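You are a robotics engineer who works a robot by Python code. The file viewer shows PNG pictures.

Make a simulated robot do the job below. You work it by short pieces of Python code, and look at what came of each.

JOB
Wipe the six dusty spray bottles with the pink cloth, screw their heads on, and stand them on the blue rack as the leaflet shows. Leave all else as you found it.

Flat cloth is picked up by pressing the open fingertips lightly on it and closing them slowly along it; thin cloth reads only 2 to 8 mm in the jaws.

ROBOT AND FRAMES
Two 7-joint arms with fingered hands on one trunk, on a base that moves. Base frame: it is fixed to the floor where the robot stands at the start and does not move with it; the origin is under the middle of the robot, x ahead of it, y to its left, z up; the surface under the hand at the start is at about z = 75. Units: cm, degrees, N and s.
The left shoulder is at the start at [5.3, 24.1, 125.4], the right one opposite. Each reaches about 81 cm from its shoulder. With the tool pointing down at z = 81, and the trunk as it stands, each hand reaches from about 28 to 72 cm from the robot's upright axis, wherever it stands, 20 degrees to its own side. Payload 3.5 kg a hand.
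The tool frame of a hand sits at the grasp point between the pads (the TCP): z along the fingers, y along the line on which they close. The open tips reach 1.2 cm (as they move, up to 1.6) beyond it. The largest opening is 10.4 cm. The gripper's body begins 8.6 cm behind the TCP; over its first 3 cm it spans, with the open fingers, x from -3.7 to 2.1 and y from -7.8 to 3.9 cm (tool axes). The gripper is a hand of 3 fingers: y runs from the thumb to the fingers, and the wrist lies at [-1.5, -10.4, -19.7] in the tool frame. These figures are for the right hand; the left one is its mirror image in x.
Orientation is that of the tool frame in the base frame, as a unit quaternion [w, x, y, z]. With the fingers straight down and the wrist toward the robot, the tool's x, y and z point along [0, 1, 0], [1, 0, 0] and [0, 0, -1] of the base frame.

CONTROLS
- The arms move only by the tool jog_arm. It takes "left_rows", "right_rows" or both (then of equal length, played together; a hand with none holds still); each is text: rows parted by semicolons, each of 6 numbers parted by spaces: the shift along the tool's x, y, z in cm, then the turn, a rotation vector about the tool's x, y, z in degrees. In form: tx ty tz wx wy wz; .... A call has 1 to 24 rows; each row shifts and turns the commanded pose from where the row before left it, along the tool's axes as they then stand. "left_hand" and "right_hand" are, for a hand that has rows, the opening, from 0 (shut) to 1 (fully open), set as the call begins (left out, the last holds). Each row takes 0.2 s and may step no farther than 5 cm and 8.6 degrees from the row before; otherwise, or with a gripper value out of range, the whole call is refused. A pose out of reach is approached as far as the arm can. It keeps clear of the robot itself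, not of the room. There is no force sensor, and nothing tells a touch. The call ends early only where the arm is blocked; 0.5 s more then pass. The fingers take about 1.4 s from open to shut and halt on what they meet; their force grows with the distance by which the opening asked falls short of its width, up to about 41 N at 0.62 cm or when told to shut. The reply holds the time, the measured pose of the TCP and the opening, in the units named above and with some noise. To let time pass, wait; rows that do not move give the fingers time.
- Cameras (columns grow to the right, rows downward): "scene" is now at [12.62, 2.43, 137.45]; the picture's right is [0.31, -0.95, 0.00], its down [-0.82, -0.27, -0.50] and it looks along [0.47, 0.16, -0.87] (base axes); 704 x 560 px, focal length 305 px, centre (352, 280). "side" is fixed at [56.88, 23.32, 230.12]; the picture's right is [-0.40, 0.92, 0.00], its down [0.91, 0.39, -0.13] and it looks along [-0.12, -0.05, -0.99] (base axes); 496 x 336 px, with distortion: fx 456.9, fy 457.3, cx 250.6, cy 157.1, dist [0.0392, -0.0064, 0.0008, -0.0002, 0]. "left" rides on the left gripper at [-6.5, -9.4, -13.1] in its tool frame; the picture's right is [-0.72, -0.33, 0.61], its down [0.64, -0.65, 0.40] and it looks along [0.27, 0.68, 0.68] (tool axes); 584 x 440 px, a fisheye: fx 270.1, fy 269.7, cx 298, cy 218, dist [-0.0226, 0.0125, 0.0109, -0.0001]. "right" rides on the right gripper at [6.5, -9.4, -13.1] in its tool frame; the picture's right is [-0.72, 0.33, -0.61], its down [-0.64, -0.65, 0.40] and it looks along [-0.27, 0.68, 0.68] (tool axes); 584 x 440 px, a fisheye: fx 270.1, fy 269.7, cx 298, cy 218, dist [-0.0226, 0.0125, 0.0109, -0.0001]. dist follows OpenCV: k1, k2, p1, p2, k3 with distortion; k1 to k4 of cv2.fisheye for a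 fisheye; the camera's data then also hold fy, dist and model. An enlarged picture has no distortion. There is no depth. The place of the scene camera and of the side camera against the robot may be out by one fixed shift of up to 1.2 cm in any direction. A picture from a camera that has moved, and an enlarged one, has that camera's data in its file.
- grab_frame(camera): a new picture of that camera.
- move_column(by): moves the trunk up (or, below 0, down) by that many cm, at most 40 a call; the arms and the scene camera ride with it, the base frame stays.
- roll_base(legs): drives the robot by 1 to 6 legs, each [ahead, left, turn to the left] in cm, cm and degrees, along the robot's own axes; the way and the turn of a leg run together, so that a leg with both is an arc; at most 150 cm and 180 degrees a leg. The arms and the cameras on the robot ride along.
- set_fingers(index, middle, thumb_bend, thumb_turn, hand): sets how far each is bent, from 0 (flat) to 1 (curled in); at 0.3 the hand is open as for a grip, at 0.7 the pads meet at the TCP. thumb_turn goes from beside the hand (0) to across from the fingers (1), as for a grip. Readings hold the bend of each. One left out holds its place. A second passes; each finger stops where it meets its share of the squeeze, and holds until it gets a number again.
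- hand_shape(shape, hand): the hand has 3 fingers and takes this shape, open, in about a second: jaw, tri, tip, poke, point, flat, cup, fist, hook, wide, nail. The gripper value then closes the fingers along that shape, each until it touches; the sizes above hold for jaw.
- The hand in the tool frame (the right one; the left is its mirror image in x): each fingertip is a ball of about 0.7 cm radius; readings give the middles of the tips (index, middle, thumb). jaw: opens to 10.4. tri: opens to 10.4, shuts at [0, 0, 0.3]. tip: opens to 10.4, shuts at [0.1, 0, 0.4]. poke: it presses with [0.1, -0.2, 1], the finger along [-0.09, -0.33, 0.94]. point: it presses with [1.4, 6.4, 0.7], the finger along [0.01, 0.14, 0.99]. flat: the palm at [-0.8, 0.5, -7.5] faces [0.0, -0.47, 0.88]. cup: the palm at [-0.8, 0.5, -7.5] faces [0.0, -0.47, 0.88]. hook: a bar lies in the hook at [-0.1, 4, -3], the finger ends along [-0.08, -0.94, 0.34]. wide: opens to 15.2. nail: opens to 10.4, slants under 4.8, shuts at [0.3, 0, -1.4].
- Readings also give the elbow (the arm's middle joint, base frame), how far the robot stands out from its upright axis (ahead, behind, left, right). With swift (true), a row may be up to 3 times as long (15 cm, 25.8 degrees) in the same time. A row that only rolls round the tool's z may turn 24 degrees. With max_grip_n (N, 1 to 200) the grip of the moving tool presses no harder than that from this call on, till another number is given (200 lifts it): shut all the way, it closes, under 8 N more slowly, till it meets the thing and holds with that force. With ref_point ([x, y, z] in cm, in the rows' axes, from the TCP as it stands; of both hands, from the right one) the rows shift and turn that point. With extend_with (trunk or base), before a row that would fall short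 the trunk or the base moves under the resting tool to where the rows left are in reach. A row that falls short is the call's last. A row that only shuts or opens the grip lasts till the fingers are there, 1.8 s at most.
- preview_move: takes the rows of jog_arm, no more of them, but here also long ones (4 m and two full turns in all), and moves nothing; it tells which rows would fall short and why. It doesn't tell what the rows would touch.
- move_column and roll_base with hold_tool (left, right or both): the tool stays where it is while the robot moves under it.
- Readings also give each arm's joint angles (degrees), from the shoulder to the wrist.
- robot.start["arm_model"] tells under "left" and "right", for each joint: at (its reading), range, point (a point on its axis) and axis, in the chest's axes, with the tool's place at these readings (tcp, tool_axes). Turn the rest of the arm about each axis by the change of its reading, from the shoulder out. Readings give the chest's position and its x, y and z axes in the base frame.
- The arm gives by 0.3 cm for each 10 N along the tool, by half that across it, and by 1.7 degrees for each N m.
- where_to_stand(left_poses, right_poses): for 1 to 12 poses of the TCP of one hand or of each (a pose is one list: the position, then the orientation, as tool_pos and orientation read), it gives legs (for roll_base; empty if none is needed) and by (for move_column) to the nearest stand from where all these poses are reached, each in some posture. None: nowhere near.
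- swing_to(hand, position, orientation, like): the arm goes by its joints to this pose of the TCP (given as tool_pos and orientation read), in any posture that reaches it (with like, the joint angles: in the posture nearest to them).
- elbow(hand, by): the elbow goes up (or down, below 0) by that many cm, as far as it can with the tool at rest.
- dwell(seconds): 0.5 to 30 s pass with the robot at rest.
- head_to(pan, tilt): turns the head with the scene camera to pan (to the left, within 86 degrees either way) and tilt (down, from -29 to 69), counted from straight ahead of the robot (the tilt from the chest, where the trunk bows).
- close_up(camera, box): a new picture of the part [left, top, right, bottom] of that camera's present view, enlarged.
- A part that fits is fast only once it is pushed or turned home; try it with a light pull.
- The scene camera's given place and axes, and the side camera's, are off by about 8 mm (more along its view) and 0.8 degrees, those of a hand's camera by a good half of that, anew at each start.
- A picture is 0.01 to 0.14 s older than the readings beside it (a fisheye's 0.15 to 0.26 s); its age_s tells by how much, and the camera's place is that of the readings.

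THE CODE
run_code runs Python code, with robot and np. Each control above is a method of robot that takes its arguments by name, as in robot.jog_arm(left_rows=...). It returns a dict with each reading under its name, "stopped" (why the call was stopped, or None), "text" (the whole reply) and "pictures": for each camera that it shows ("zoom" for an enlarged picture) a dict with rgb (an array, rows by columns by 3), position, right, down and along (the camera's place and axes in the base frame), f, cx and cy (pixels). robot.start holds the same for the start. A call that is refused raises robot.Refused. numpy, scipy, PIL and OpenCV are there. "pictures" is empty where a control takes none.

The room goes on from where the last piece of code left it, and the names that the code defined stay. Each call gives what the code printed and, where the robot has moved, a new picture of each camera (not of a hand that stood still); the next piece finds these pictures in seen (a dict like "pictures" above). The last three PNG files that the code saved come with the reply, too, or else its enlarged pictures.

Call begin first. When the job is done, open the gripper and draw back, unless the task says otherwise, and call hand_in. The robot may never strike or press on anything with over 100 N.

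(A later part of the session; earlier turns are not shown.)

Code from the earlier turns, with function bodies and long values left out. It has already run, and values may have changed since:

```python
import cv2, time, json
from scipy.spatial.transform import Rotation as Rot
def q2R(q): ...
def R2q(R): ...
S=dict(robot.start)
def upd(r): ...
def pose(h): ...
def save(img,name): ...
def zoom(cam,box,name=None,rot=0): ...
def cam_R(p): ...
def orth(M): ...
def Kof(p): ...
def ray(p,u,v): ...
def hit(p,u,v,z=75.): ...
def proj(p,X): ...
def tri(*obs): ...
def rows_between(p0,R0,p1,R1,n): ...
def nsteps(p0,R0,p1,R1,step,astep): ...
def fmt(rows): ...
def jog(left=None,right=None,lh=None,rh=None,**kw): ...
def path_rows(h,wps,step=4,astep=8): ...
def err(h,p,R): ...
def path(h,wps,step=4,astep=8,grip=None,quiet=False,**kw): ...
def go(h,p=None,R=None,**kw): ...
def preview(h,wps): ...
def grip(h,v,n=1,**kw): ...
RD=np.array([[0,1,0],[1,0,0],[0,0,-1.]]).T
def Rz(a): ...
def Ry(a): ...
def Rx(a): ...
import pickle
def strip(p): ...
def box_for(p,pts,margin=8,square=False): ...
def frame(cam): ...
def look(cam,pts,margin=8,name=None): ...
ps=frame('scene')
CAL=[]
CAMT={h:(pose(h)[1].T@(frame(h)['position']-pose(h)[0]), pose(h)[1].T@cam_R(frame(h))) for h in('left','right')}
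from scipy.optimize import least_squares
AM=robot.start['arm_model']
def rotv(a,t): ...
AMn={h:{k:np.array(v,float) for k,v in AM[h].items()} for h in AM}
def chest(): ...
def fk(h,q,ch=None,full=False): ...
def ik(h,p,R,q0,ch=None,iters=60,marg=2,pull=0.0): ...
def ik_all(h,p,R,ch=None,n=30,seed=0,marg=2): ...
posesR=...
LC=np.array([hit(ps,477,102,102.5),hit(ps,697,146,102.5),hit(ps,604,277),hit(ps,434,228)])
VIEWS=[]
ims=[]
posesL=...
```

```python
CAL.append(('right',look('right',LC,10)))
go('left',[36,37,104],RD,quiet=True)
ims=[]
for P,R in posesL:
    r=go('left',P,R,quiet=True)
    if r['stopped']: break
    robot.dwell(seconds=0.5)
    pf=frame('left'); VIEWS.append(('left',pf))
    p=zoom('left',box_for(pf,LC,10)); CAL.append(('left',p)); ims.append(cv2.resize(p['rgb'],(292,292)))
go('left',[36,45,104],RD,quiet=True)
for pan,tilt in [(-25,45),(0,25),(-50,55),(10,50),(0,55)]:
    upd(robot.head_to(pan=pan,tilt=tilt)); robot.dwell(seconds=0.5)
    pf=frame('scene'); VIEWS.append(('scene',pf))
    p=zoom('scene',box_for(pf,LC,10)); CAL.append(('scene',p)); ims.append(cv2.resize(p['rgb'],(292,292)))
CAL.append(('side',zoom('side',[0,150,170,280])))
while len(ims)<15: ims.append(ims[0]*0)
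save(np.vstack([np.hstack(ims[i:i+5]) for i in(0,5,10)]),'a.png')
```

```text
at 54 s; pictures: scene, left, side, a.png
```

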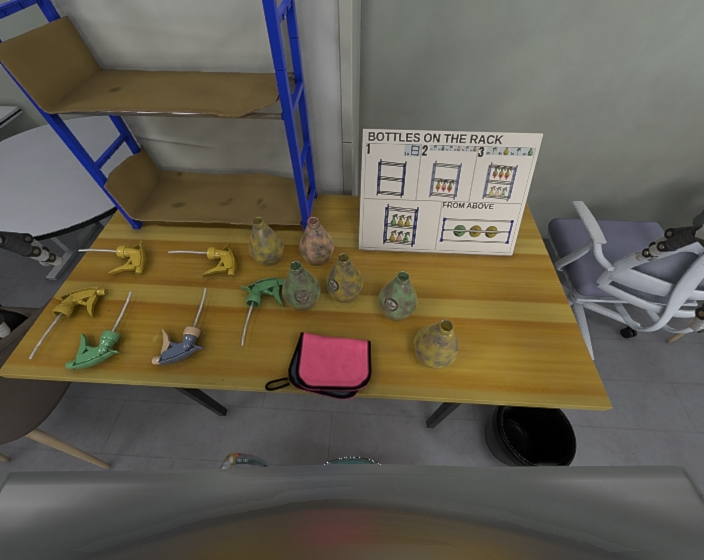

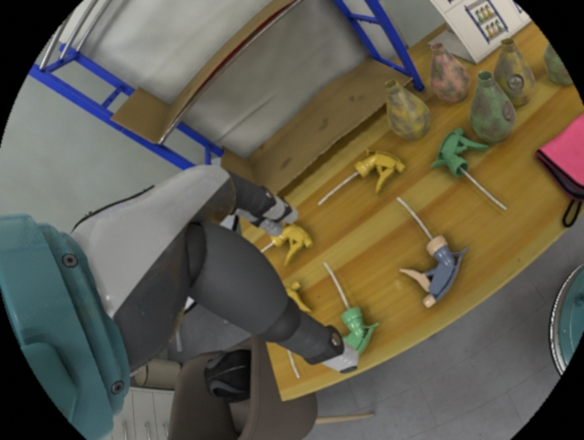

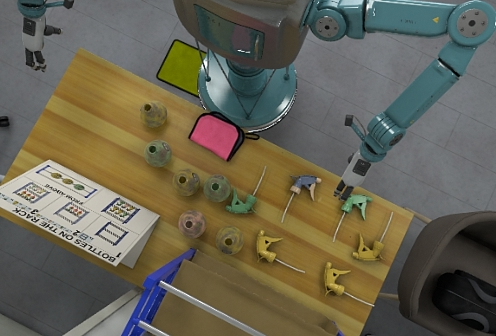

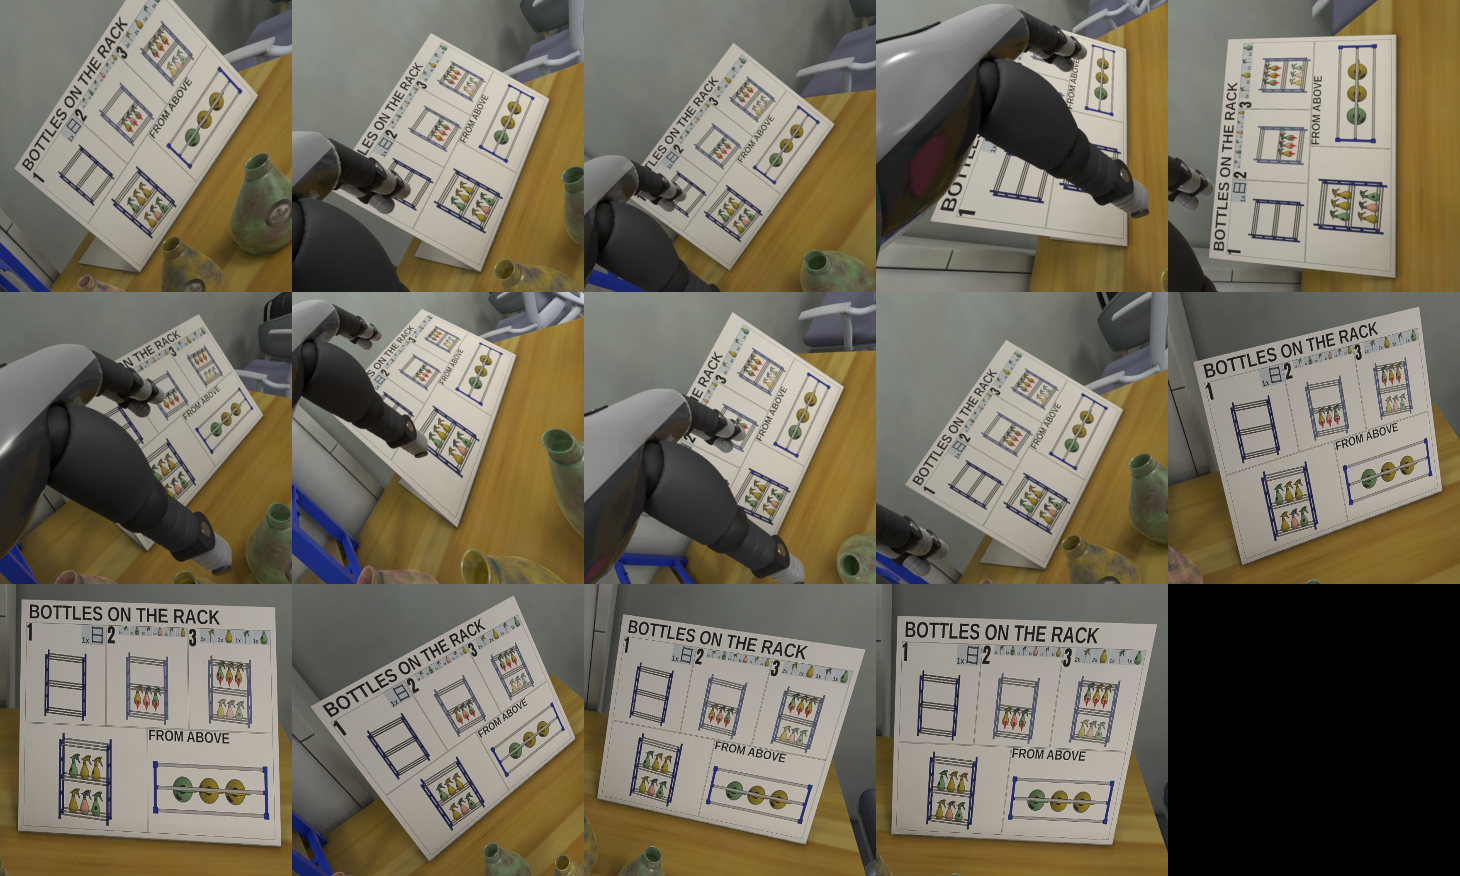

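```python
pickle.dump((CAL,VIEWS),open('cal.pkl','wb'))
W_,H_=820,600
O=LC[0]; ex=(LC[1]-LC[0]+LC[2]-LC[3])/2; ey=(LC[3]-LC[0]+LC[2]-LC[1])/2
def tmpl3d(ab): return O+np.outer((ab[:,0]-40)/740,ex)+np.outer((ab[:,1]-40)/520,ey)
def Hplane(p):
    c=np.array([[0,0],[W_,0],[W_,H_],[0,H_]],float); uv=proj(p,tmpl3d(c)); return cv2.getPerspectiveTransform(c.astype(np.float32),uv.astype(np.float32))
def rect(p,Hm): return cv2.warpPerspective(cv2.cvtColor(p['rgb'],cv2.COLOR_RGB2GRAY),Hm,(W_,H_),flags=cv2.INTER_CUBIC|cv2.WARP_INVERSE_MAP)
iref=[i for i,(c,p) in enumerate(CAL) if c=='scene'][2]
T=rect(CAL[iref][1],Hplane(CAL[iref][1]))
sift=cv2.SIFT_create(); kT,dT=sift.detectAndCompute(T,None)
mask=np.zeros_like(T); mask[50:550,50:770]=255
feat=cv2.goodFeaturesToTrack(cv2.GaussianBlur(T,(0,0),1.5),150,0.03,22,mask=mask,blockSize=9)[:,0]
OBS=[]
Tb=cv2.GaussianBlur(T,(0,0),1.2).astype(np.float32)
for i,(c,p) in enumerate(CAL):
    Hm=Hplane(p); I=rect(p,Hm); k,d=sift.detectAndCompute(I,None)
    ms=[m for m,n in cv2.BFMatcher().knnMatch(dT,d,k=2) if m.distance<0.8*n.distance and np.linalg.norm(np.subtract(kT[m.queryIdx].pt,k[m.trainIdx].pt))<90]
    H2,inl=cv2.findHomography(np.float32([kT[m.queryIdx].pt for m in ms]),np.float32([k[m.trainIdx].pt for m in ms]),cv2.RANSAC,2.5)
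    Hm=Hm@H2
    for it in range(2):
        I=cv2.GaussianBlur(rect(p,Hm),(0,0),1.0).astype(np.float32); A=[];B=[]
        for x,y in feat.astype(int):
            res=cv2.matchTemplate(I[y-26:y+27,x-26:x+27],Tb[y-18:y+19,x-18:x+19],cv2.TM_CCOEFF_NORMED)
            _,mx,_,(a,b)=cv2.minMaxLoc(res)
            if mx>0.88 and 0<a<16 and 0<b<16:
                da=(res[b,a-1]-res[b,a+1])/(2*(res[b,a-1]-2*res[b,a]+res[b,a+1])); db=(res[b-1,a]-res[b+1,a])/(2*(res[b-1,a]-2*res[b,a]+res[b+1,a]))
                A.append((x,y));B.append((x+a+da-8,y+b+db-8))
        A=np.float64(A);B=np.float64(B)
        H2,inl=cv2.findHomography(A,B,cv2.RANSAC,1.0); inl=inl[:,0]>0
        uv=cv2.perspectiveTransform(B[inl][None],Hm)[0]; Hm=Hm@H2
    OBS.append((i,c,A[inl],uv))
print([(c,len(a)) for i,c,a,uv in OBS])
cams=['left','right','scene','side']
def corr(p,d,shift=None):
    q=dict(p); Rc=orth(cam_R(p)); Rn=Rc@Rot.from_rotvec(np.radians(d[:3])).as_matrix()
    q['position']=np.array(p['position'])+Rc@d[3:6]+(0 if shift is None else shift); q['right'],q['down'],q['along']=Rn.T; return q
def X3(x,ab):
    h=np.c_[(ab[:,0]-410)/400,(ab[:,1]-300)/300,np.ones(len(ab))]
    c0=tmpl3d(np.array([[410,300.]]))[0]
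    return c0+((tmpl3d(ab)-c0)+h@x[:9].reshape(3,3))/(1+h[:,:2]@x[9:11]*0.01)[:,None]
def resid(x,per=False):
    out=[]
    for i,c,A,uv in OBS:
        k=cams.index(c); p=corr(CAL[i][1],x[11+6*k:17+6*k],x[35:38] if c=='scene' else None)
        e=(proj(p,X3(x,A))-(uv+OFF))/p['f']*500
        out.append(e.ravel())
    if per: return [round(float(np.sqrt((e**2).mean())),2) for e in out]
    return np.r_[np.concatenate(out),x[11:38]*1.0]
for OFF in (0.0,0.5):
    sol=least_squares(resid,np.zeros(38),loss='soft_l1')
    print(OFF,sol.cost,resid(sol.x,True)); print(sol.x[11:35].reshape(4,6),sol.x[35:])
    print(X3(sol.x,np.array([[40,40],[780,40],[780,560],[40,560.]])))
```

```text
[('scene', 150), ('side', 145), ('right', 147), ('right', 74), ('right', 127), ('right', 66), ('right', 150), ('right', 82), ('right', 119), ('right', 92), ('right', 99), ('right', 150), ('left', 146), ('left', 140), ('left', 141), ('left', 39), ('left', 150), ('left', 108), ('left', 127), ('left', 104), ('left', 150), ('scene', 150), ('scene', 150), ('scene', 150), ('scene', 150), ('scene', 150), ('side', 150)]
0.0 3305.361490375232 [0.13, 0.03, 1.0, 0.77, 0.87, 0.85, 2.09, 1.01, 1.41, 0.24, 1.99, 7.5, 0.46, 0.71, 0.53, 1.66, 0.76, 0.5, 0.29, 1.28, 0.43, 0.09, 0.13, 0.13, 0.12, 0.1, 0.04]
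[[-0.58  0.23 -0.31 -0.35 -0.76 -0.52]
 [ 0.47 -0.45 -0.48  0.11  0.2  -0.73]
 [ 0.61  0.16  0.37  0.55  0.26 -1.31]
 [-0.24  0.69 -0.58  0.61 -0.94 -1.2 ]] [-1.32  0.49  0.39]
[[ 82.41  -2.57  99.96]
 [ 80.17 -46.43  99.72]
 [ 65.49 -44.13  74.42]
 [ 67.54  -3.19  74.59]]
0.5 3335.850818860507 [0.11, 0.04, 0.98, 0.78, 0.89, 0.89, 2.06, 1.11, 1.41, 0.27, 1.97, 7.55, 0.46, 0.74, 0.5, 1.7, 0.76, 0.54, 0.34, 1.29, 0.44, 0.08, 0.11, 0.12, 0.1, 0.08, 0.04]
[[-0.6   0.23 -0.3  -0.4  -0.83 -0.52]
 [ 0.42 -0.41 -0.46  0.02  0.11 -0.74]
 [ 0.61  0.14  0.38  0.54  0.2  -1.33]
 [-0.19  0.71 -0.57  0.52 -0.86 -1.24]] [-1.33  0.49  0.37]
[[ 82.44  -2.58  99.96]
 [ 80.2  -46.46  99.69]
 [ 65.49 -44.14  74.4 ]
 [ 67.55  -3.19  74.59]]
at 54 s; pictures: none, as the robot has not moved
```

```python
OFF=0.0
OBS_all=OBS; OBS=[o for o in OBS_all if o[0]!=11]
sol=least_squares(resid,np.zeros(38),loss='soft_l1')
print(sol.cost,resid(sol.x,True)); print(sol.x[11:35].reshape(4,6),sol.x[35:])
print(X3(sol.x,np.array([[40,40],[780,40],[780,560],[40,560.]])))
for i,c,A,uv in OBS_all:
    k=cams.index(c); p=corr(CAL[i][1],sol.x[11+6*k:17+6*k],sol.x[35:38] if c=='scene' else None)
    f=lambda d:((proj(corr(p,d),X3(sol.x,A))-uv)/p['f']*500).ravel()
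    s=least_squares(f,np.zeros(6)); print(i,c,s.x,round(np.sqrt((s.fun**2).mean()),2), CAL[i][1]['f'],CAL[i][1].get('age_s'))
```

```text
952.669617719215 [0.09, 0.03, 1.93, 0.37, 0.41, 0.84, 1.27, 0.47, 0.5, 0.34, 0.93, 0.32, 0.61, 0.34, 1.08, 0.5, 0.28, 0.26, 1.07, 0.35, 0.06, 0.05, 0.08, 0.08, 0.07, 0.03]
[[-0.36  0.26 -0.31 -0.4  -0.65 -0.38]
 [-0.03 -0.14 -0.43 -0.09 -0.27 -0.54]
 [ 0.59  0.17  0.4   0.56  0.24 -1.37]
 [-0.15  0.63 -0.13  0.53 -0.26 -0.15]] [-0.91  0.38  0.18]
[[ 82.45  -2.73  99.97]
 [ 79.86 -46.15  99.91]
 [ 65.32 -43.88  74.78]
 [ 67.67  -3.32  74.72]]
0 scene [-0.18 -0.02  0.06  0.03 -0.27 -0.05] 0.06 773.0 0.028
1 side [-0.02 -0.01 -0.    0.03 -0.06 -0.  ] 0.02 1321.8 0.064
2 right [ 0.03  0.09  0.1  -0.3  -0.24  0.16] 0.13 413.7 0.224
3 right [-0.01 -0.05  0.    0.02  0.04 -0.03] 0.1 471.8 0.216
4 right [-0.1   0.19  0.09 -0.16 -0.1   0.06] 0.14 344.1 0.239
5 right [ 0.09  0.02  0.21 -0.05 -0.    0.01] 0.12 479.0 0.214
6 right [-0.01  0.2   0.05 -0.04 -0.01  0.02] 0.11 416.9 0.22
7 right [-0.1  -0.11  0.06  0.12 -0.02  0.05] 0.1 473.4 0.227
8 right [-0.15 -0.01  0.14  0.05 -0.07  0.  ] 0.19 224.7 0.216
9 right [-0.18  0.18 -0.01 -0.14 -0.12  0.04] 0.09 454.8 0.239
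10 right [ 0.09 -0.02  0.02 -0.    0.23  0.01] 0.1 467.3 0.213
11 right [ 1.03 -0.45 -0.5  -0.06 -0.01  0.04] 0.12 431.9 0.239
12 left [-0.01 -0.2   0.05  0.1   0.06 -0.21] 0.06 604.9 0.232
13 left [-0.01 -0.23  0.09  0.29  0.06 -0.1 ] 0.05 597.4 0.221
14 left [-0.02 -0.16 -0.02  0.15  0.03 -0.04] 0.08 408.3 0.226
15 left [ 0.11 -0.31 -0.12  0.29 -0.09 -0.13] 0.11 492.4 0.232
16 left [ 0.13 -0.4  -0.    0.28  0.12 -0.26] 0.09 562.8 0.237
17 left [-0.   -0.2  -0.1   0.2   0.03 -0.12] 0.07 531.9 0.211
18 left [-0.03 -0.2   0.01  0.18 -0.04 -0.02] 0.09 363.6 0.217
19 left [ 0.18 -0.38  0.03  0.2   0.09 -0.11] 0.07 463.7 0.223
20 left [-0.05 -0.17  0.03  0.18  0.01 -0.12] 0.05 637.4 0.231
21 scene [-0.03  0.1  -0.01 -0.15 -0.04 -0.03] 0.04 1055.2 0.023
22 scene [-0.05  0.04 -0.04 -0.07 -0.05  0.06] 0.03 1137.0 0.028
23 scene [-0.01  0.08  0.01 -0.07  0.   -0.1 ] 0.06 787.7 0.024
24 scene [-0.14  0.01  0.02 -0.   -0.2   0.02] 0.05 938.4 0.04
25 scene [-0.15  0.05  0.02 -0.07 -0.23 -0.02] 0.05 1058.6 0.041
26 side [-0.02 -0.01 -0.    0.03 -0.06 -0.02] 0.03 1167.7 0.077
at 54 s; pictures: none, as the robot has not moved
```

```python
OBS=[(i,c,A[::3],uv[::3]) for i,c,A,uv in OBS_all if i not in(2,11)]
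nv=len(OBS)
def resid2(x,per=False):
    out=[]
    for j,(i,c,A,uv) in enumerate(OBS):
        k=cams.index(c); p=corr(CAL[i][1],x[11+6*k:17+6*k],x[35:38] if c=='scene' else None)
        p=corr(p,x[38+6*j:44+6*j])
        out.append(((proj(p,X3(x,A))-uv)/p['f']*500).ravel()/0.2)
    if per: return [round(float(np.sqrt((e**2).mean()))*0.2,2) for e in out]
    sig=np.concatenate([[.08,.08,.08,.05,.05,.05] if c in('left','right') else [.02]*6 for i,c,A,uv in OBS])
    return np.r_[np.concatenate(out),x[11:38]/0.6,x[38:]/sig]
from scipy.sparse import lil_matrix
x0=np.r_[sol.x,np.zeros(6*nv)]
t0=time.time()
s2=least_squares(resid2,x0,max_nfev=8)
print(time.time()-t0,s2.cost,resid2(s2.x,True)); print(s2.x[11:35].reshape(4,6),s2.x[35:38])
print(s2.x[38:].reshape(-1,6))
LCt=X3(s2.x,np.array([[40,40],[780,40],[780,560],[40,560.]]));print(LCt)
cov=np.linalg.inv(s2.jac.T@s2.jac); print(np.sqrt(np.diag(cov))[11:38])
```

```text
8.809956073760986 113.68474212921562 [0.03, 0.02, 0.07, 0.1, 0.09, 0.07, 0.07, 0.13, 0.08, 0.06, 0.04, 0.04, 0.06, 0.05, 0.05, 0.08, 0.08, 0.06, 0.03, 0.02, 0.01, 0.03, 0.03, 0.02, 0.02]
[[-0.23 -0.1  -0.23 -0.15 -0.6  -0.35]
 [-0.16  0.   -0.35 -0.14 -0.41 -0.35]
 [ 0.58  0.14  0.42  0.64  0.25 -1.4 ]
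 [-0.3   0.6  -0.02  0.44 -0.42  0.4 ]] [-0.61  0.34  0.08]
[[ 0.01 -0.    0.01 -0.   -0.   -0.01]
 [-0.    0.    0.   -0.   -0.    0.  ]
 [-0.01 -0.02 -0.08 -0.    0.01 -0.02]
 [ 0.    0.01  0.06 -0.06 -0.06  0.02]
 [ 0.06 -0.    0.08 -0.01 -0.03  0.04]
 [ 0.02  0.07 -0.03  0.05 -0.01  0.01]
 [-0.01 -0.04 -0.02  0.03  0.01  0.04]
 [-0.06 -0.01 -0.01  0.02  0.01 -0.04]
 [ 0.    0.   -0.01 -0.01  0.02  0.02]
 [-0.01 -0.01  0.   -0.01  0.05 -0.07]
 [ 0.02 -0.01 -0.02 -0.01 -0.01 -0.02]
 [-0.05  0.02  0.1   0.06  0.02  0.03]
 [-0.04  0.02 -0.06 -0.01 -0.02  0.05]
 [ 0.07 -0.   -0.04  0.   -0.01  0.02]
 [ 0.02 -0.07 -0.03 -0.    0.03 -0.11]
 [-0.01  0.08 -0.04 -0.02  0.01 -0.04]
 [-0.02  0.03  0.06  0.   -0.02  0.04]
 [ 0.06 -0.09  0.   -0.08  0.01 -0.  ]
 [-0.04  0.03  0.03  0.04 -0.01  0.04]
 [-0.   -0.   -0.   -0.    0.    0.  ]
 [-0.    0.01  0.    0.    0.   -0.  ]
 [-0.    0.01 -0.    0.    0.    0.  ]
 [-0.   -0.   -0.    0.    0.    0.  ]
 [ 0.01 -0.01 -0.   -0.   -0.   -0.  ]
 [ 0.    0.   -0.    0.   -0.   -0.  ]]
[[ 82.47  -2.84 100.02]
 [ 79.79 -46.02 100.02]
 [ 65.38 -43.78  74.9 ]
 [ 67.82  -3.37  74.78]]
[0.05 0.05 0.04 0.05 0.05 0.05 0.05 0.05 0.04 0.05 0.05 0.05 0.03 0.03 0.03 0.04 0.06 0.06 0.07 0.06 0.06 0.16 0.18 0.16 0.08 0.07 0.1 ]
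at 54 s; pictures: none, as the robot has not moved
```

```python
CX={c:s2.x[11+6*k:17+6*k].copy() for k,c in enumerate(cams)}; SHIFT=s2.x[35:38].copy()
def fix(cam,p):
    q=corr(p,CX[cam],SHIFT if cam=='scene' else None); q['cam']=cam; return q
def zoom(cam,box,name=None,rot=0):
    r=robot.close_up(camera=cam,box=[int(round(b)) for b in box]); p=fix(cam,r['pictures']['zoom'])
    if name: save(np.rot90(p['rgb'],rot),name)
    return p
def frame(cam):
    r=robot.grab_frame(camera=cam); return fix(cam,r['pictures'][cam])
def rest(t=0.5): return upd(robot.dwell(seconds=t))
def cube(c,r):
    c=np.array(c,float); r=np.ones(3)*r
    return np.array([c+r*np.array([a,b,d]) for a in(-1,1) for b in(-1,1) for d in(-1,1)])
def sph(c,r):
    g=np.array([[a,b,d] for a in(-1,0,1) for b in(-1,0,1) for d in(-1,0,1) if (a,b,d)!=(0,0,0)],float)
    return np.array(c,float)+r*g/np.linalg.norm(g,axis=1)[:,None]
def see(cam,c,r,name=None): return look(cam,sph(c,r),0,name)
def grid(img,step=50):
    im=np.ascontiguousarray(img).copy(); H,W=im.shape[:2]
    for x in range(0,W,step):
        cv2.line(im,(x,0),(x,6),(255,255,255),1); cv2.putText(im,str(x),(x+2,16),0,0.35,(255,255,0),1)
    for y in range(0,H,step):
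        cv2.line(im,(0,y),(6,y),(255,255,255),1); cv2.putText(im,str(y),(8,y+4),0,0.35,(255,255,0),1)
    return im
def draw(p,lines,col=(0,255,255),im=None,dots=False):
    im=np.ascontiguousarray(p['rgb']).copy() if im is None else im
    for L in lines:
        uv=proj(p,L)
        if dots or len(uv)==1:
            for u in uv: cv2.circle(im,tuple(np.round(u*16).astype(int)),24,col,-1,cv2.LINE_AA,4)
        else: cv2.polylines(im,[np.round(uv*16).astype(np.int32)],False,col,1,cv2.LINE_AA,4)
    return im
def circ(c,r,n=40,R=np.eye(3)):
    a=np.linspace(0,2*np.pi,n+1); return np.array(c,float)+np.c_[r*np.cos(a),r*np.sin(a),0*a]@R.T
def tile(ims,cols=None,h=None):
    h=h or max(i.shape[0] for i in ims)
    ims=[cv2.resize(np.ascontiguousarray(i),(int(round(i.shape[1]*h/i.shape[0])),h),interpolation=cv2.INTER_AREA if i.shape[0]>h else cv2.INTER_CUBIC) if i.shape[0]!=h else i for i in ims]
    cols=cols or len(ims); rows=[np.hstack(ims[i:i+cols]) for i in range(0,len(ims),cols)]
    w=max(r.shape[1] for r in rows)
    return np.vstack([np.pad(r,((0,0),(0,w-r.shape[1]),(0,0))) for r in rows])
def upright(p,c,r,size=500,up=(0,0,1)):
    # virtual pinhole view of p, aimed at c, with 'up' upward
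    c=np.array(c,float); a=c-p['position']; d=np.linalg.norm(a); a/=d
    rt=np.cross(a,np.array(up,float)); rt/=np.linalg.norm(rt); dn=np.cross(a,rt); f=size/2*d/r
    q=dict(position=p['position'],right=rt,down=dn,along=a,f=f,cx=size/2,cy=size/2,cam=p.get('cam'))
    u,v=np.meshgrid(np.arange(size),np.arange(size)); D=np.c_[(u.ravel()-size/2)/f,(v.ravel()-size/2)/f,np.ones(size*size)]@cam_R(q).T
    uv=proj(p,p['position']+D).astype(np.float32).reshape(size,size,2)
    q['rgb']=cv2.remap(p['rgb'],uv[...,0],uv[...,1],cv2.INTER_CUBIC); return q
def view(cam,c,r,size=500,up=(0,0,1)): return upright(see(cam,c,r*1.15),c,r,size,up)
rest()
a=zoom('scene',[235,205,470,385]); b=zoom('side',[125,90,260,265])
save(grid(a['rgb']),'a.png'); save(grid(b['rgb']),'b.png'); print(b['rgb'].shape)
c=view('right',[39,-17,82],10,600); save(grid(c['rgb']),'c.png')
```

```text
(331, 496, 3)
at 54 s; pictures: scene, side, a.png, b.png, c.png
```

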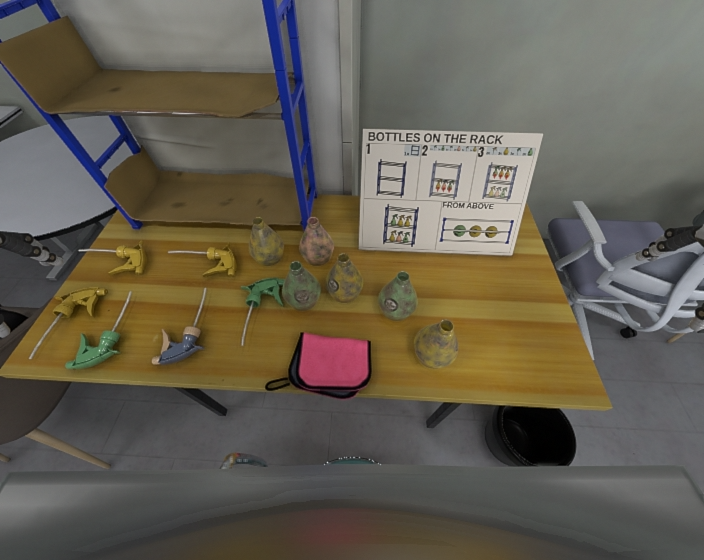

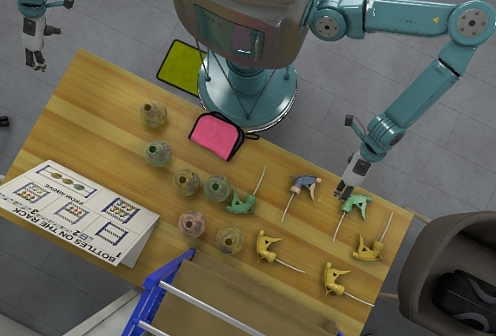

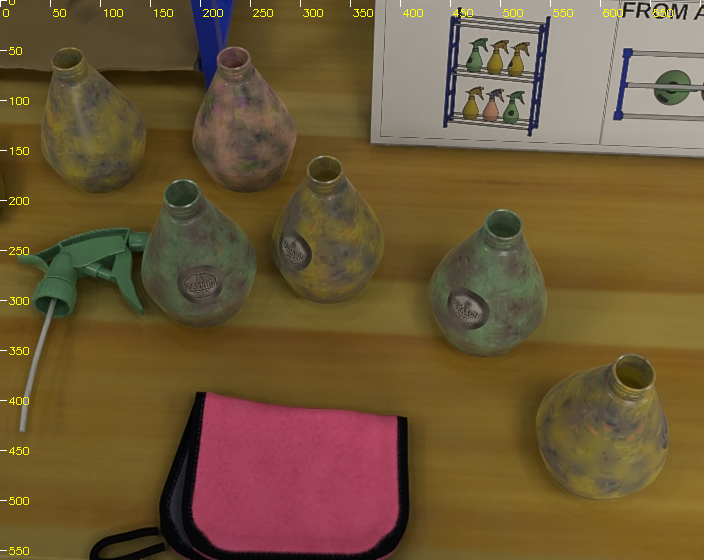

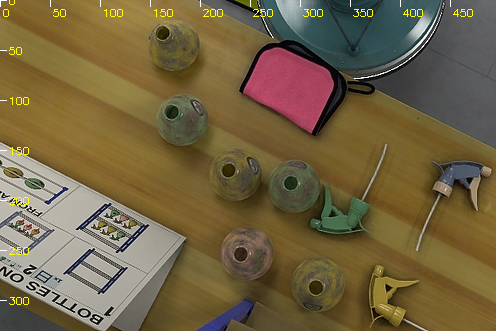

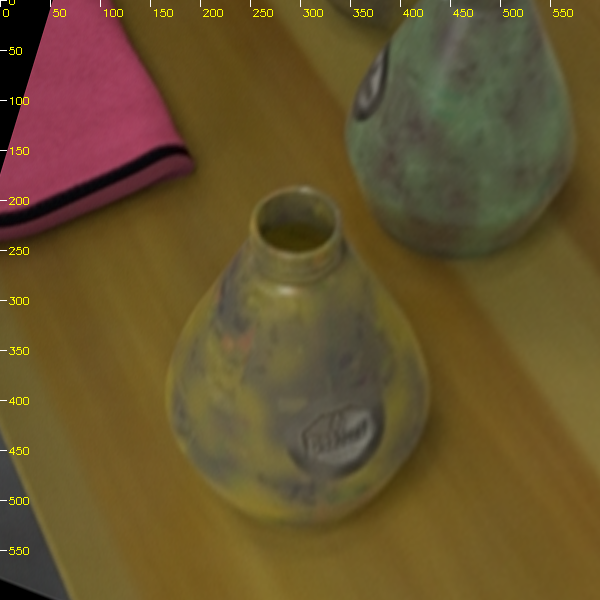

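```python
BN=['Y1','G1','Y2','G2','P','Y3']
pa=[(633,373),(503,223),(325,168),(182,193),(233,57),(69,58)]; pb=[(163,33),(172,113),(228,171),(291,184),(241,252),(316,288)]
B={}
for n,u,v in zip(BN,pa,pb):
    X,e=tri((a,*u),(b,*v)); B[n]=X; print(n,X,e)
print(tri((a,633,373),(b,163,33),(c,296,220)))
R1=Rz(40)@Ry(-35)@RD
print(R1@CAMT['right'][0], (R1@CAMT['right'][1])[:,2])
print(preview('right',[([36,-42,95],R1),([34,-36,83],R1)]))
```

```text
Y1 [ 38.1  -18.02  87.93] [0.03, 0.03]
G1 [ 49.76 -11.07  87.95] [0.09, 0.09]
Y2 [54.86  1.37 87.96] [0.07, 0.07]
G2 [52.76 11.66 87.79] [0.1, 0.1]
P [65.97  8.76 88.47] [0.06, 0.06]
Y3 [66.53 22.1  87.94] [0.13, 0.13]
(array([ 38.15, -18.04,  87.92]), [0.05, 0.07, 0.1])
[-15.91  -4.87   5.32] [ 0.9   0.4  -0.16]
every row is in reach
right fingertips at the last pose, as now bent (base frame): [[37.4, -32.3, 86.1], [38.6, -33.5, 86.1], [30.4, -39.0, 79.4]]
at 54 s; pictures: scene, side
```

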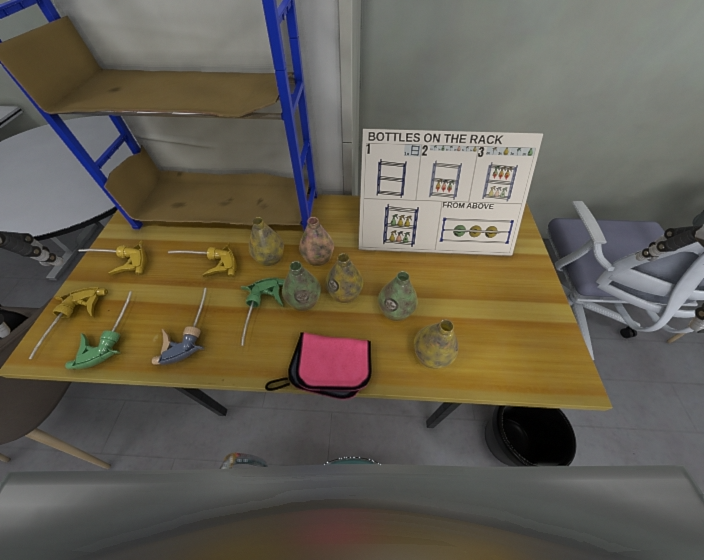

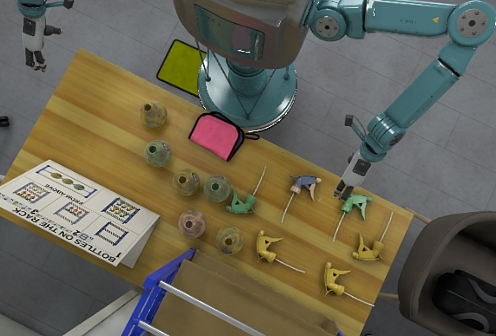

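```python
path('right',[([36,-42,95],R1),([34,-36,84],R1)])
rest()
v1=view('right',[38.15,-18.04,81.5],8.5,640); v2=view('right',[36,4,76],11,640)
save(tile([grid(v1['rgb']),grid(v2['rgb'])]),'a.png'); print(v1['position'])
```

```text
right at [ 34.02 -35.87  84.04] err [0.02 0.13 0.04] ang 0.2 gap 10.36
[ 17.78 -40.72  89.7 ]
at 58 s; pictures: scene, right, side, a.png
```

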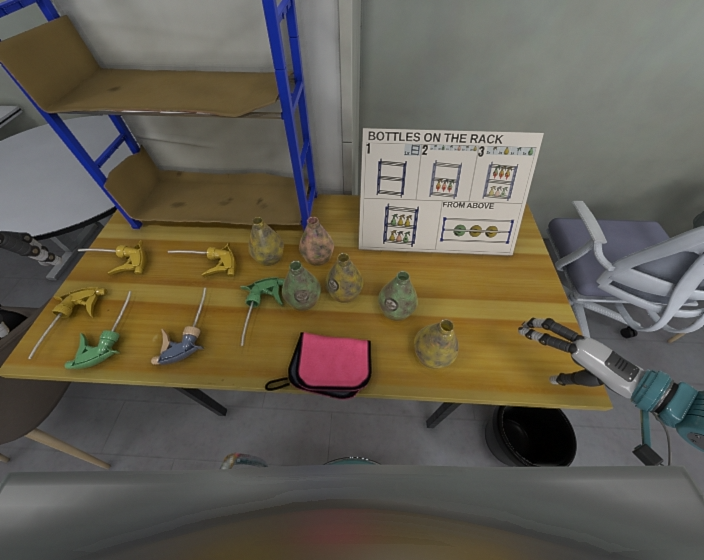

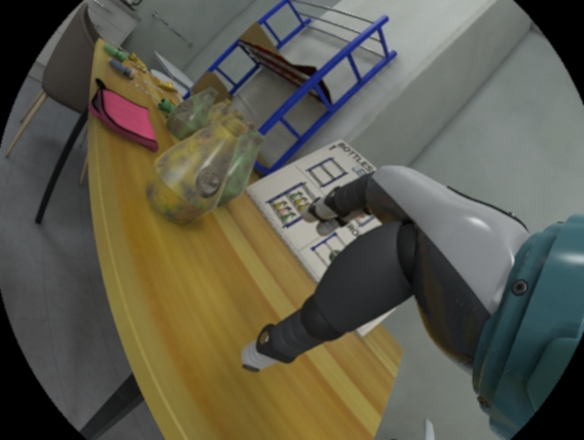

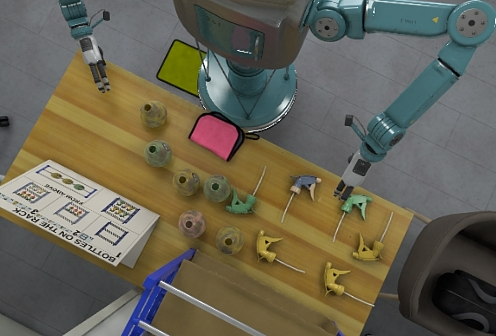

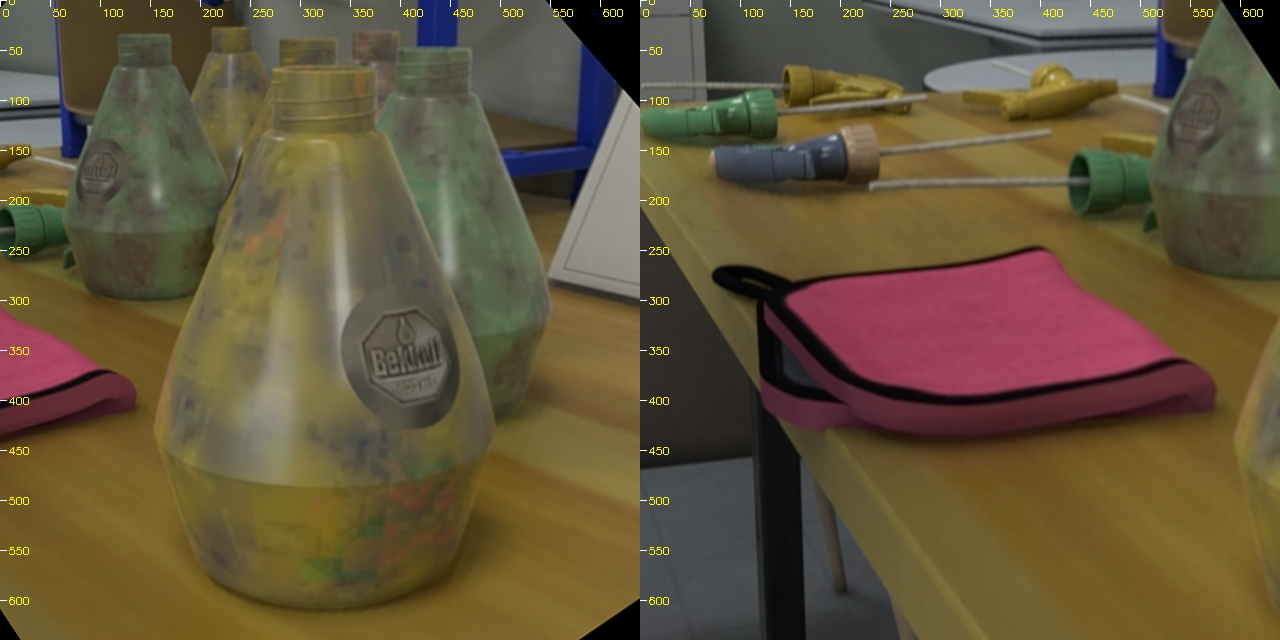

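```python
def prof_pt(p,u,v,c):
    o,d=ray(p,u,v); dh=d[:2]/np.linalg.norm(d[:2]); t=((c[:2]-o[:2])@dh)/np.linalg.norm(d[:2]); X=o+t*d
    return round(float(np.linalg.norm(X[:2]-c[:2])),2),round(float(X[2]-75),2)
c1=np.array([38.15,-18.04])
for uv in [(273,69),(374,69),(273,132),(374,132),(261,137),(386,137),(155,428),(494,428),(182,545),(467,545),(210,270),(440,270)]: print(uv,prof_pt(v1,*uv,c1))
PROF=np.array([(3.45,0.0),(3.75,0.35),(4.5,3.45),(1.6,11.15),(1.28,11.3),(1.28,12.95)])
im=draw(v1,[circ([*c1,75+z],r) for r,z in PROF])
sA=view('scene',[36,5,76],11,600); sB=view('side',[36,5,76],11,600,up=(1,0,0)); sC=view('left',[36,5,76],11,600)
save(im,'a.png'); save(tile([grid(sA['rgb']),grid(sB['rgb'])]),'b.png'); save(grid(sC['rgb']),'c.png')
```

```text
(273, 69) (1.18, 13.04)
(374, 69) (1.36, 13.04)
(273, 132) (1.2, 11.47)
(374, 132) (1.37, 11.47)
(261, 137) (1.5, 11.34)
(386, 137) (1.68, 11.34)
(155, 428) (4.44, 3.69)
(494, 428) (4.68, 3.72)
(182, 545) (3.83, 0.21)
(467, 545) (4.08, 0.24)
(210, 270) (2.88, 7.92)
(440, 270) (3.14, 7.93)
at 58 s; pictures: a.png, b.png, c.png
```

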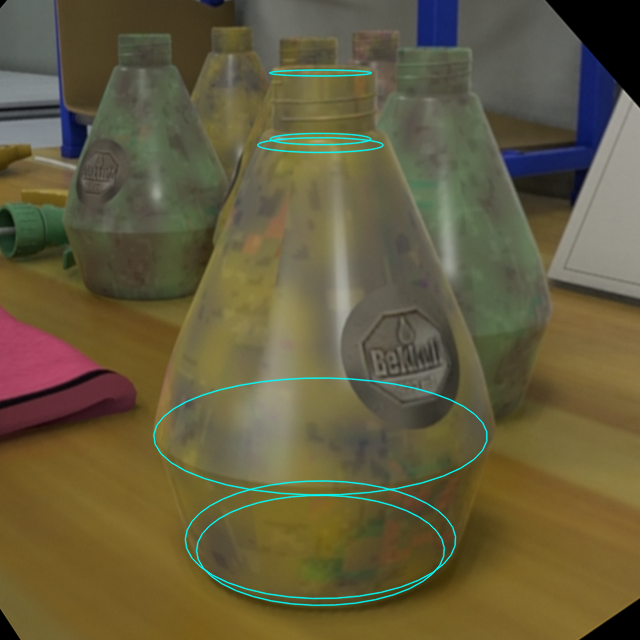

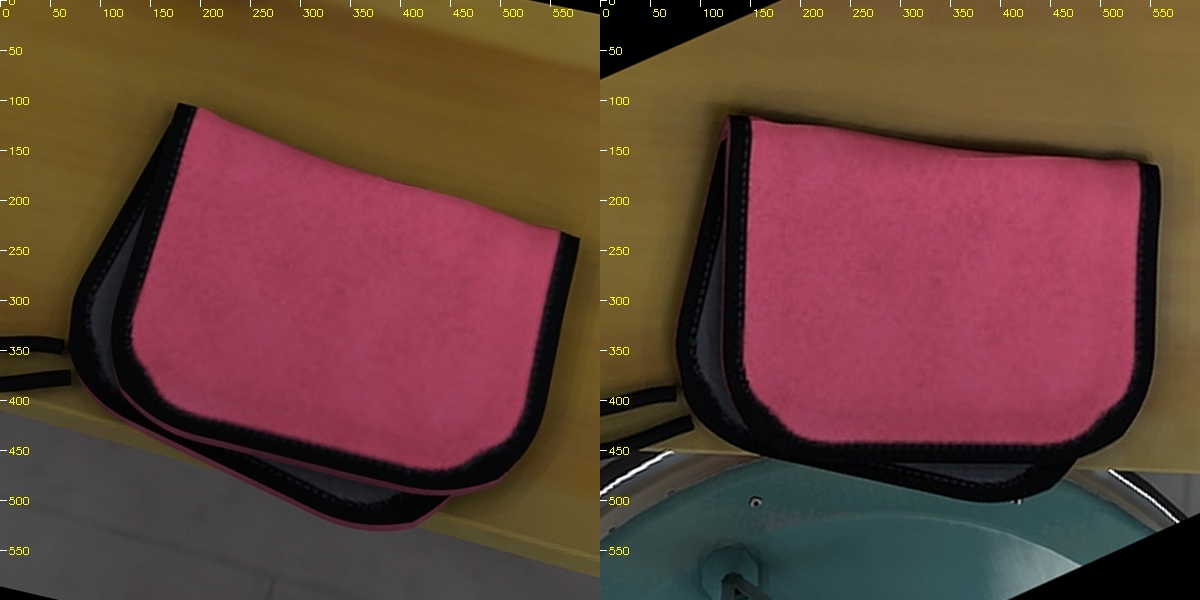

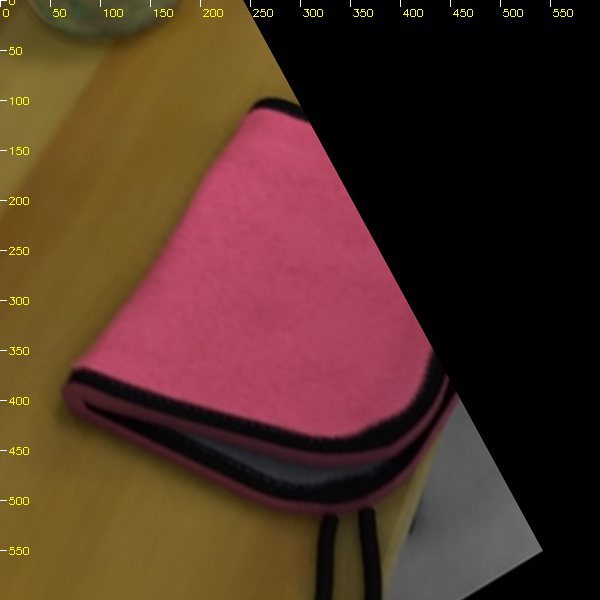

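```python
PROF=np.array([(3.55,0.0),(3.85,0.35),(4.56,3.8),(1.6,11.3),(1.28,11.45),(1.28,13.0)])
print('fold L',tri((sA,180,103),(sB,130,116),(sC,72,372)))
print('fold R',tri((sA,579,238),(sB,559,166),(v2,552,361)))
print('loop a',tri((sA,63,346),(sB,76,394),(sC,330,515)))
print('loop b',tri((sA,70,378),(sB,91,423),(sC,366,508)))
print('layer cross',tri((sA,452,492),(sB,476,459),(v2,208,402)))
for uv in [(130,116),(350,152),(559,166),(552,370),(500,448),(400,502),(300,483),(170,455),(77,370),(300,462)]: print(uv,hit(sB,*uv,76))
print('edge',hit(sB,50,452),hit(sB,595,472))
sd=frame('side'); sc=frame('scene')
print([hit(sd,*uv) for uv in [(413,212),(79,49)]],[hit(sc,*uv) for uv in [(0,376),(612,408),(527,202)]])
go('left',[40,38,100],RD)
r=upd(robot.hand_shape(shape='wide',hand='left')); print(S['left_fingertips'],S['left_finger_gap'],S['left_bend'])
for v in(0.9,0.8,0.7,1.0):
    grip('left',v); print(v,S['left_fingertips'],S['left_finger_gap'],S['left_bend'])
```

```text
fold L (array([42.66, 11.09, 76.73]), [0.11, 0.3, 0.25])
fold R (array([40.52, -4.45, 76.39]), [0.12, 0.34, 0.35])
loop a (array([32.61, 13.17, 75.4 ]), [0.04, 0.05, 0.06])
loop b (array([31.5 , 12.6 , 75.39]), [0.07, 0.06, 0.08])
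layer cross (array([30.05, -1.73, 75.67]), [0.14, 0.18, 0.06])
(130, 116) [42.83 11.21 76.  ]
(350, 152) [41.43  3.16 76.  ]
(559, 166) [40.82 -4.6  76.  ]
(552, 370) [33.24 -4.39 76.  ]
(500, 448) [30.35 -2.46 76.  ]
(400, 502) [28.4   1.27 76.  ]
(300, 483) [29.19  5.   76.  ]
(170, 455) [30.34  9.81 76.  ]
(77, 370) [33.55 13.2  76.  ]
(300, 462) [29.98  5.   76.  ]
edge [30.37 14.15 75.  ] [29.2  -6.24 75.  ]
[array([33.72, 74.97, 75.  ]), array([ 27.05, -52.13,  75.  ])] [array([33.8 , 74.24, 75.  ]), array([ 26.25, -51.97,  75.  ]), array([ 87.8 , -56.13,  75.  ])]
left at [ 40.07  37.97 100.  ] err [ 0.07 -0.03  0.  ] ang 0.3 gap 10.37
[[-0.59, 8.29, -1.27], [1.07, 8.04, -1.08], [0.0, -8.34, -1.4]] 14.97 [0.15, 0.18, 0.0, 1.0]
0.9 [[-0.5, 6.0, -0.22], [1.16, 6.76, -0.4], [-0.05, -5.49, 0.18]] 13.24 [0.33, 0.26, 0.1, 1.0]
0.8 [[-0.59, 6.72, -0.28], [1.07, 6.69, -0.12], [0.01, -6.79, -0.31]] 12.35 [0.26, 0.26, 0.01, 0.99]
0.7 [[-0.54, 5.88, 0.18], [1.14, 6.01, 0.39], [0.0, -5.83, 0.17]] 10.0 [0.31, 0.29, 0.34, 0.97]
1.0 [[-0.51, 8.22, -1.35], [1.1, 8.29, -1.33], [-0.01, -8.38, -1.53]] 15.19 [0.14, 0.16, 0.0, 1.0]
at 66 s; pictures: scene, left, side
```

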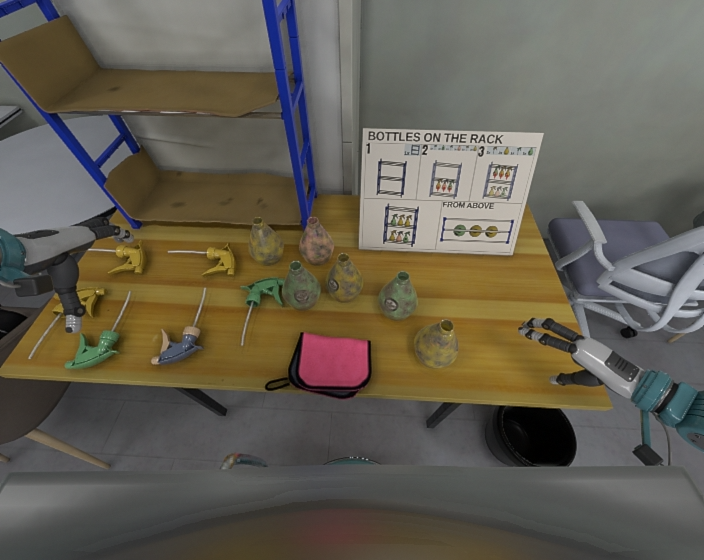

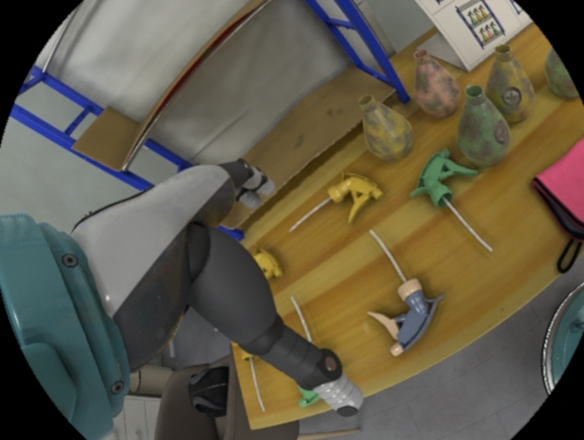

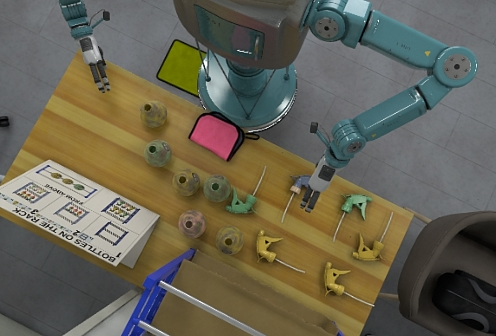

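```python
for v in(0.93,0.86,0.8):
    grip('left',v,3); rest(); print(v,S['left_fingertips'],S['left_finger_gap'],S['left_bend'])
upd(robot.hand_shape(shape='jaw',hand='left'))
for v in(0.9,0.7,0.5,0.35,0.25,0.15,0.0):
    grip('left',v,2); rest(); print(v,S['left_fingertips'],S['left_finger_gap'],S['left_bend'])
    if v==0.25:
        pL=pose('left')[0]; im1=view('scene',pL+[-3,0,5],12,560)['rgb']; im2=view('left',pL+[0,0,2],7,560)['rgb']
save(tile([im1,im2]),'a.png')
upd(robot.hand_shape(shape='wide',hand='left'))
RC=Rz(-8)@Ry(-2.5)@RD
print(RC)
print(preview('left',[([38,8,98],RC),([35,1.6,90],RC),([35,1.6,75.2],RC)]))
```

```text
0.93 [[-0.64, 7.71, -0.95], [1.01, 7.75, -0.83], [0.01, -7.79, -0.99]] 14.27 [0.19, 0.2, 0.0, 1.0]
0.86 [[-0.62, 7.22, -0.5], [1.1, 7.18, -0.44], [-0.01, -7.3, -0.58]] 12.89 [0.22, 0.23, 0.0, 1.0]
0.8 [[-0.63, 6.68, -0.24], [1.13, 6.86, -0.1], [0.04, -6.8, -0.26]] 12.21 [0.26, 0.25, 0.02, 0.98]
0.9 [[-0.58, 5.41, 0.41], [1.09, 5.41, 0.42], [0.01, -5.39, 0.33]] 9.51 [0.34, 0.34, 0.32, 0.98]
0.7 [[-0.62, 4.44, 0.38], [1.11, 4.43, 0.39], [0.03, -4.45, 0.33]] 7.47 [0.42, 0.42, 0.41, 0.99]
0.5 [[-0.64, 3.32, 0.41], [1.1, 3.28, 0.36], [-0.05, -3.36, 0.35]] 5.12 [0.5, 0.5, 0.52, 1.0]
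0.35 [[-0.62, 2.39, 0.41], [1.11, 2.45, 0.41], [-0.01, -2.63, 0.35]] 3.56 [0.56, 0.56, 0.57, 1.0]
0.25 [[-0.63, 1.94, 0.38], [1.12, 1.96, 0.31], [-0.03, -2.12, 0.31]] 2.6 [0.61, 0.6, 0.6, 1.0]
0.15 [[-0.63, 1.48, 0.38], [1.07, 1.5, 0.42], [0.01, -1.56, 0.31]] 1.62 [0.64, 0.64, 0.64, 1.0]
0.0 [[-0.59, 0.24, 0.46], [1.2, 0.02, 0.16], [0.19, 0.06, 0.05]] 0.0 [0.71, 0.72, 0.74, 1.0]
[[ 0.14  0.99  0.04]
 [ 0.99 -0.14 -0.01]
 [ 0.    0.04 -1.  ]]
every row is in reach
left fingertips at the last pose, as now bent (base frame): [[42.8, -0.2, 76.9], [43.0, 1.6, 76.8], [27.3, 2.6, 76.0]]
at 86 s; pictures: scene, left, side, a.png
```

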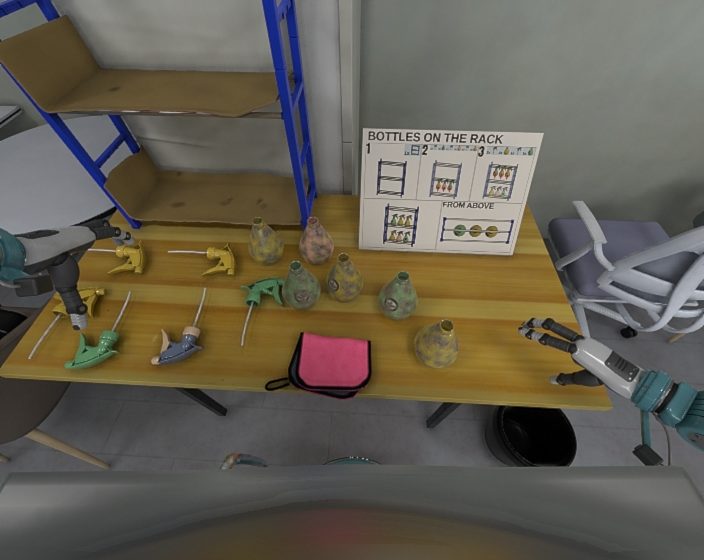

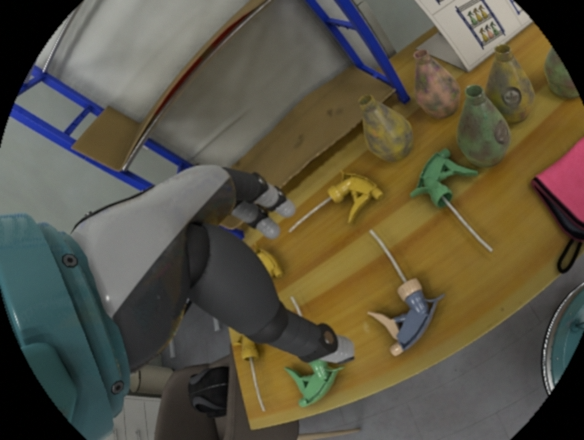

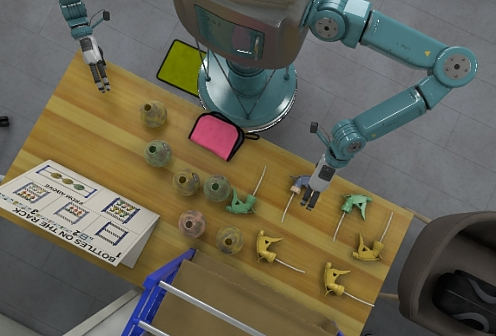

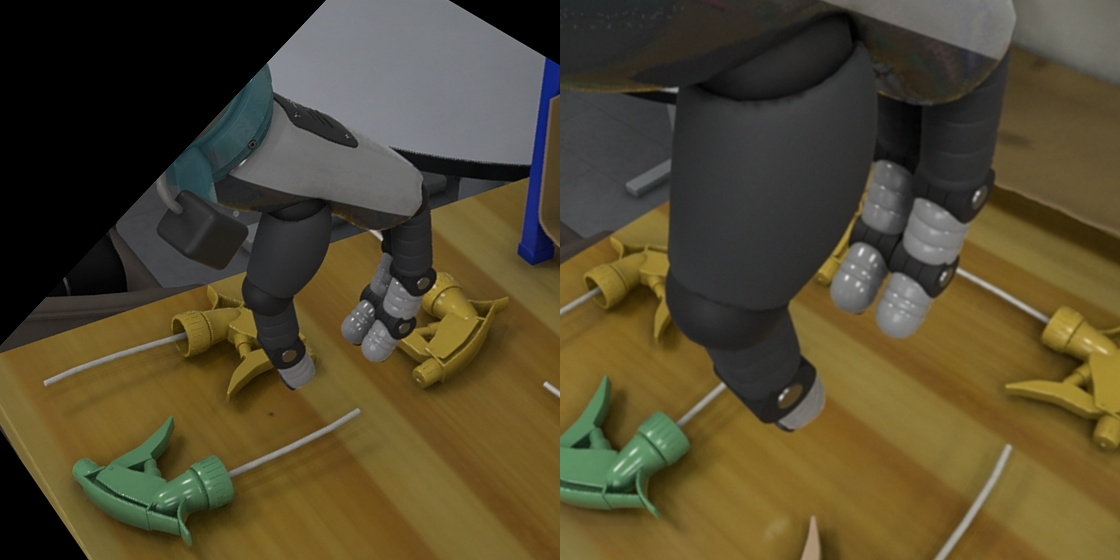

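```python
grip('left',1.0,3); rest(); print(S['left_fingertips'],S['left_finger_gap'])
path('left',[([38,8,98],RC),([34.9,1.6,90],RC),([34.9,1.6,78],RC)])
go('left',[34.9,1.6,75.15],RC,step=1.5)
rest()
def tips(h):
    p,R=pose(h); return p+np.array(S[h+'_fingertips'])@R.T
print(tips('left'))
save(tile([view('left',[35,2,76],11,600)['rgb'],view('right',[35,2,77],11,600)['rgb']]),'a.png')
```

```text
[[-0.56, 8.17, -1.36], [1.06, 8.26, -1.31], [-0.02, -8.34, -1.58]] 15.14
left at [34.72  1.57 78.16] err [-0.18 -0.03  0.16] ang 0.4 gap 15.14
left at [35.    1.62 75.06] err [ 0.1   0.02 -0.09] ang 0.4 gap 15.14
[[43.   -0.02 76.86]
 [43.31  1.58 76.82]
 [26.72  2.73 76.29]]
at 92 s; pictures: scene, left, side, a.png
```

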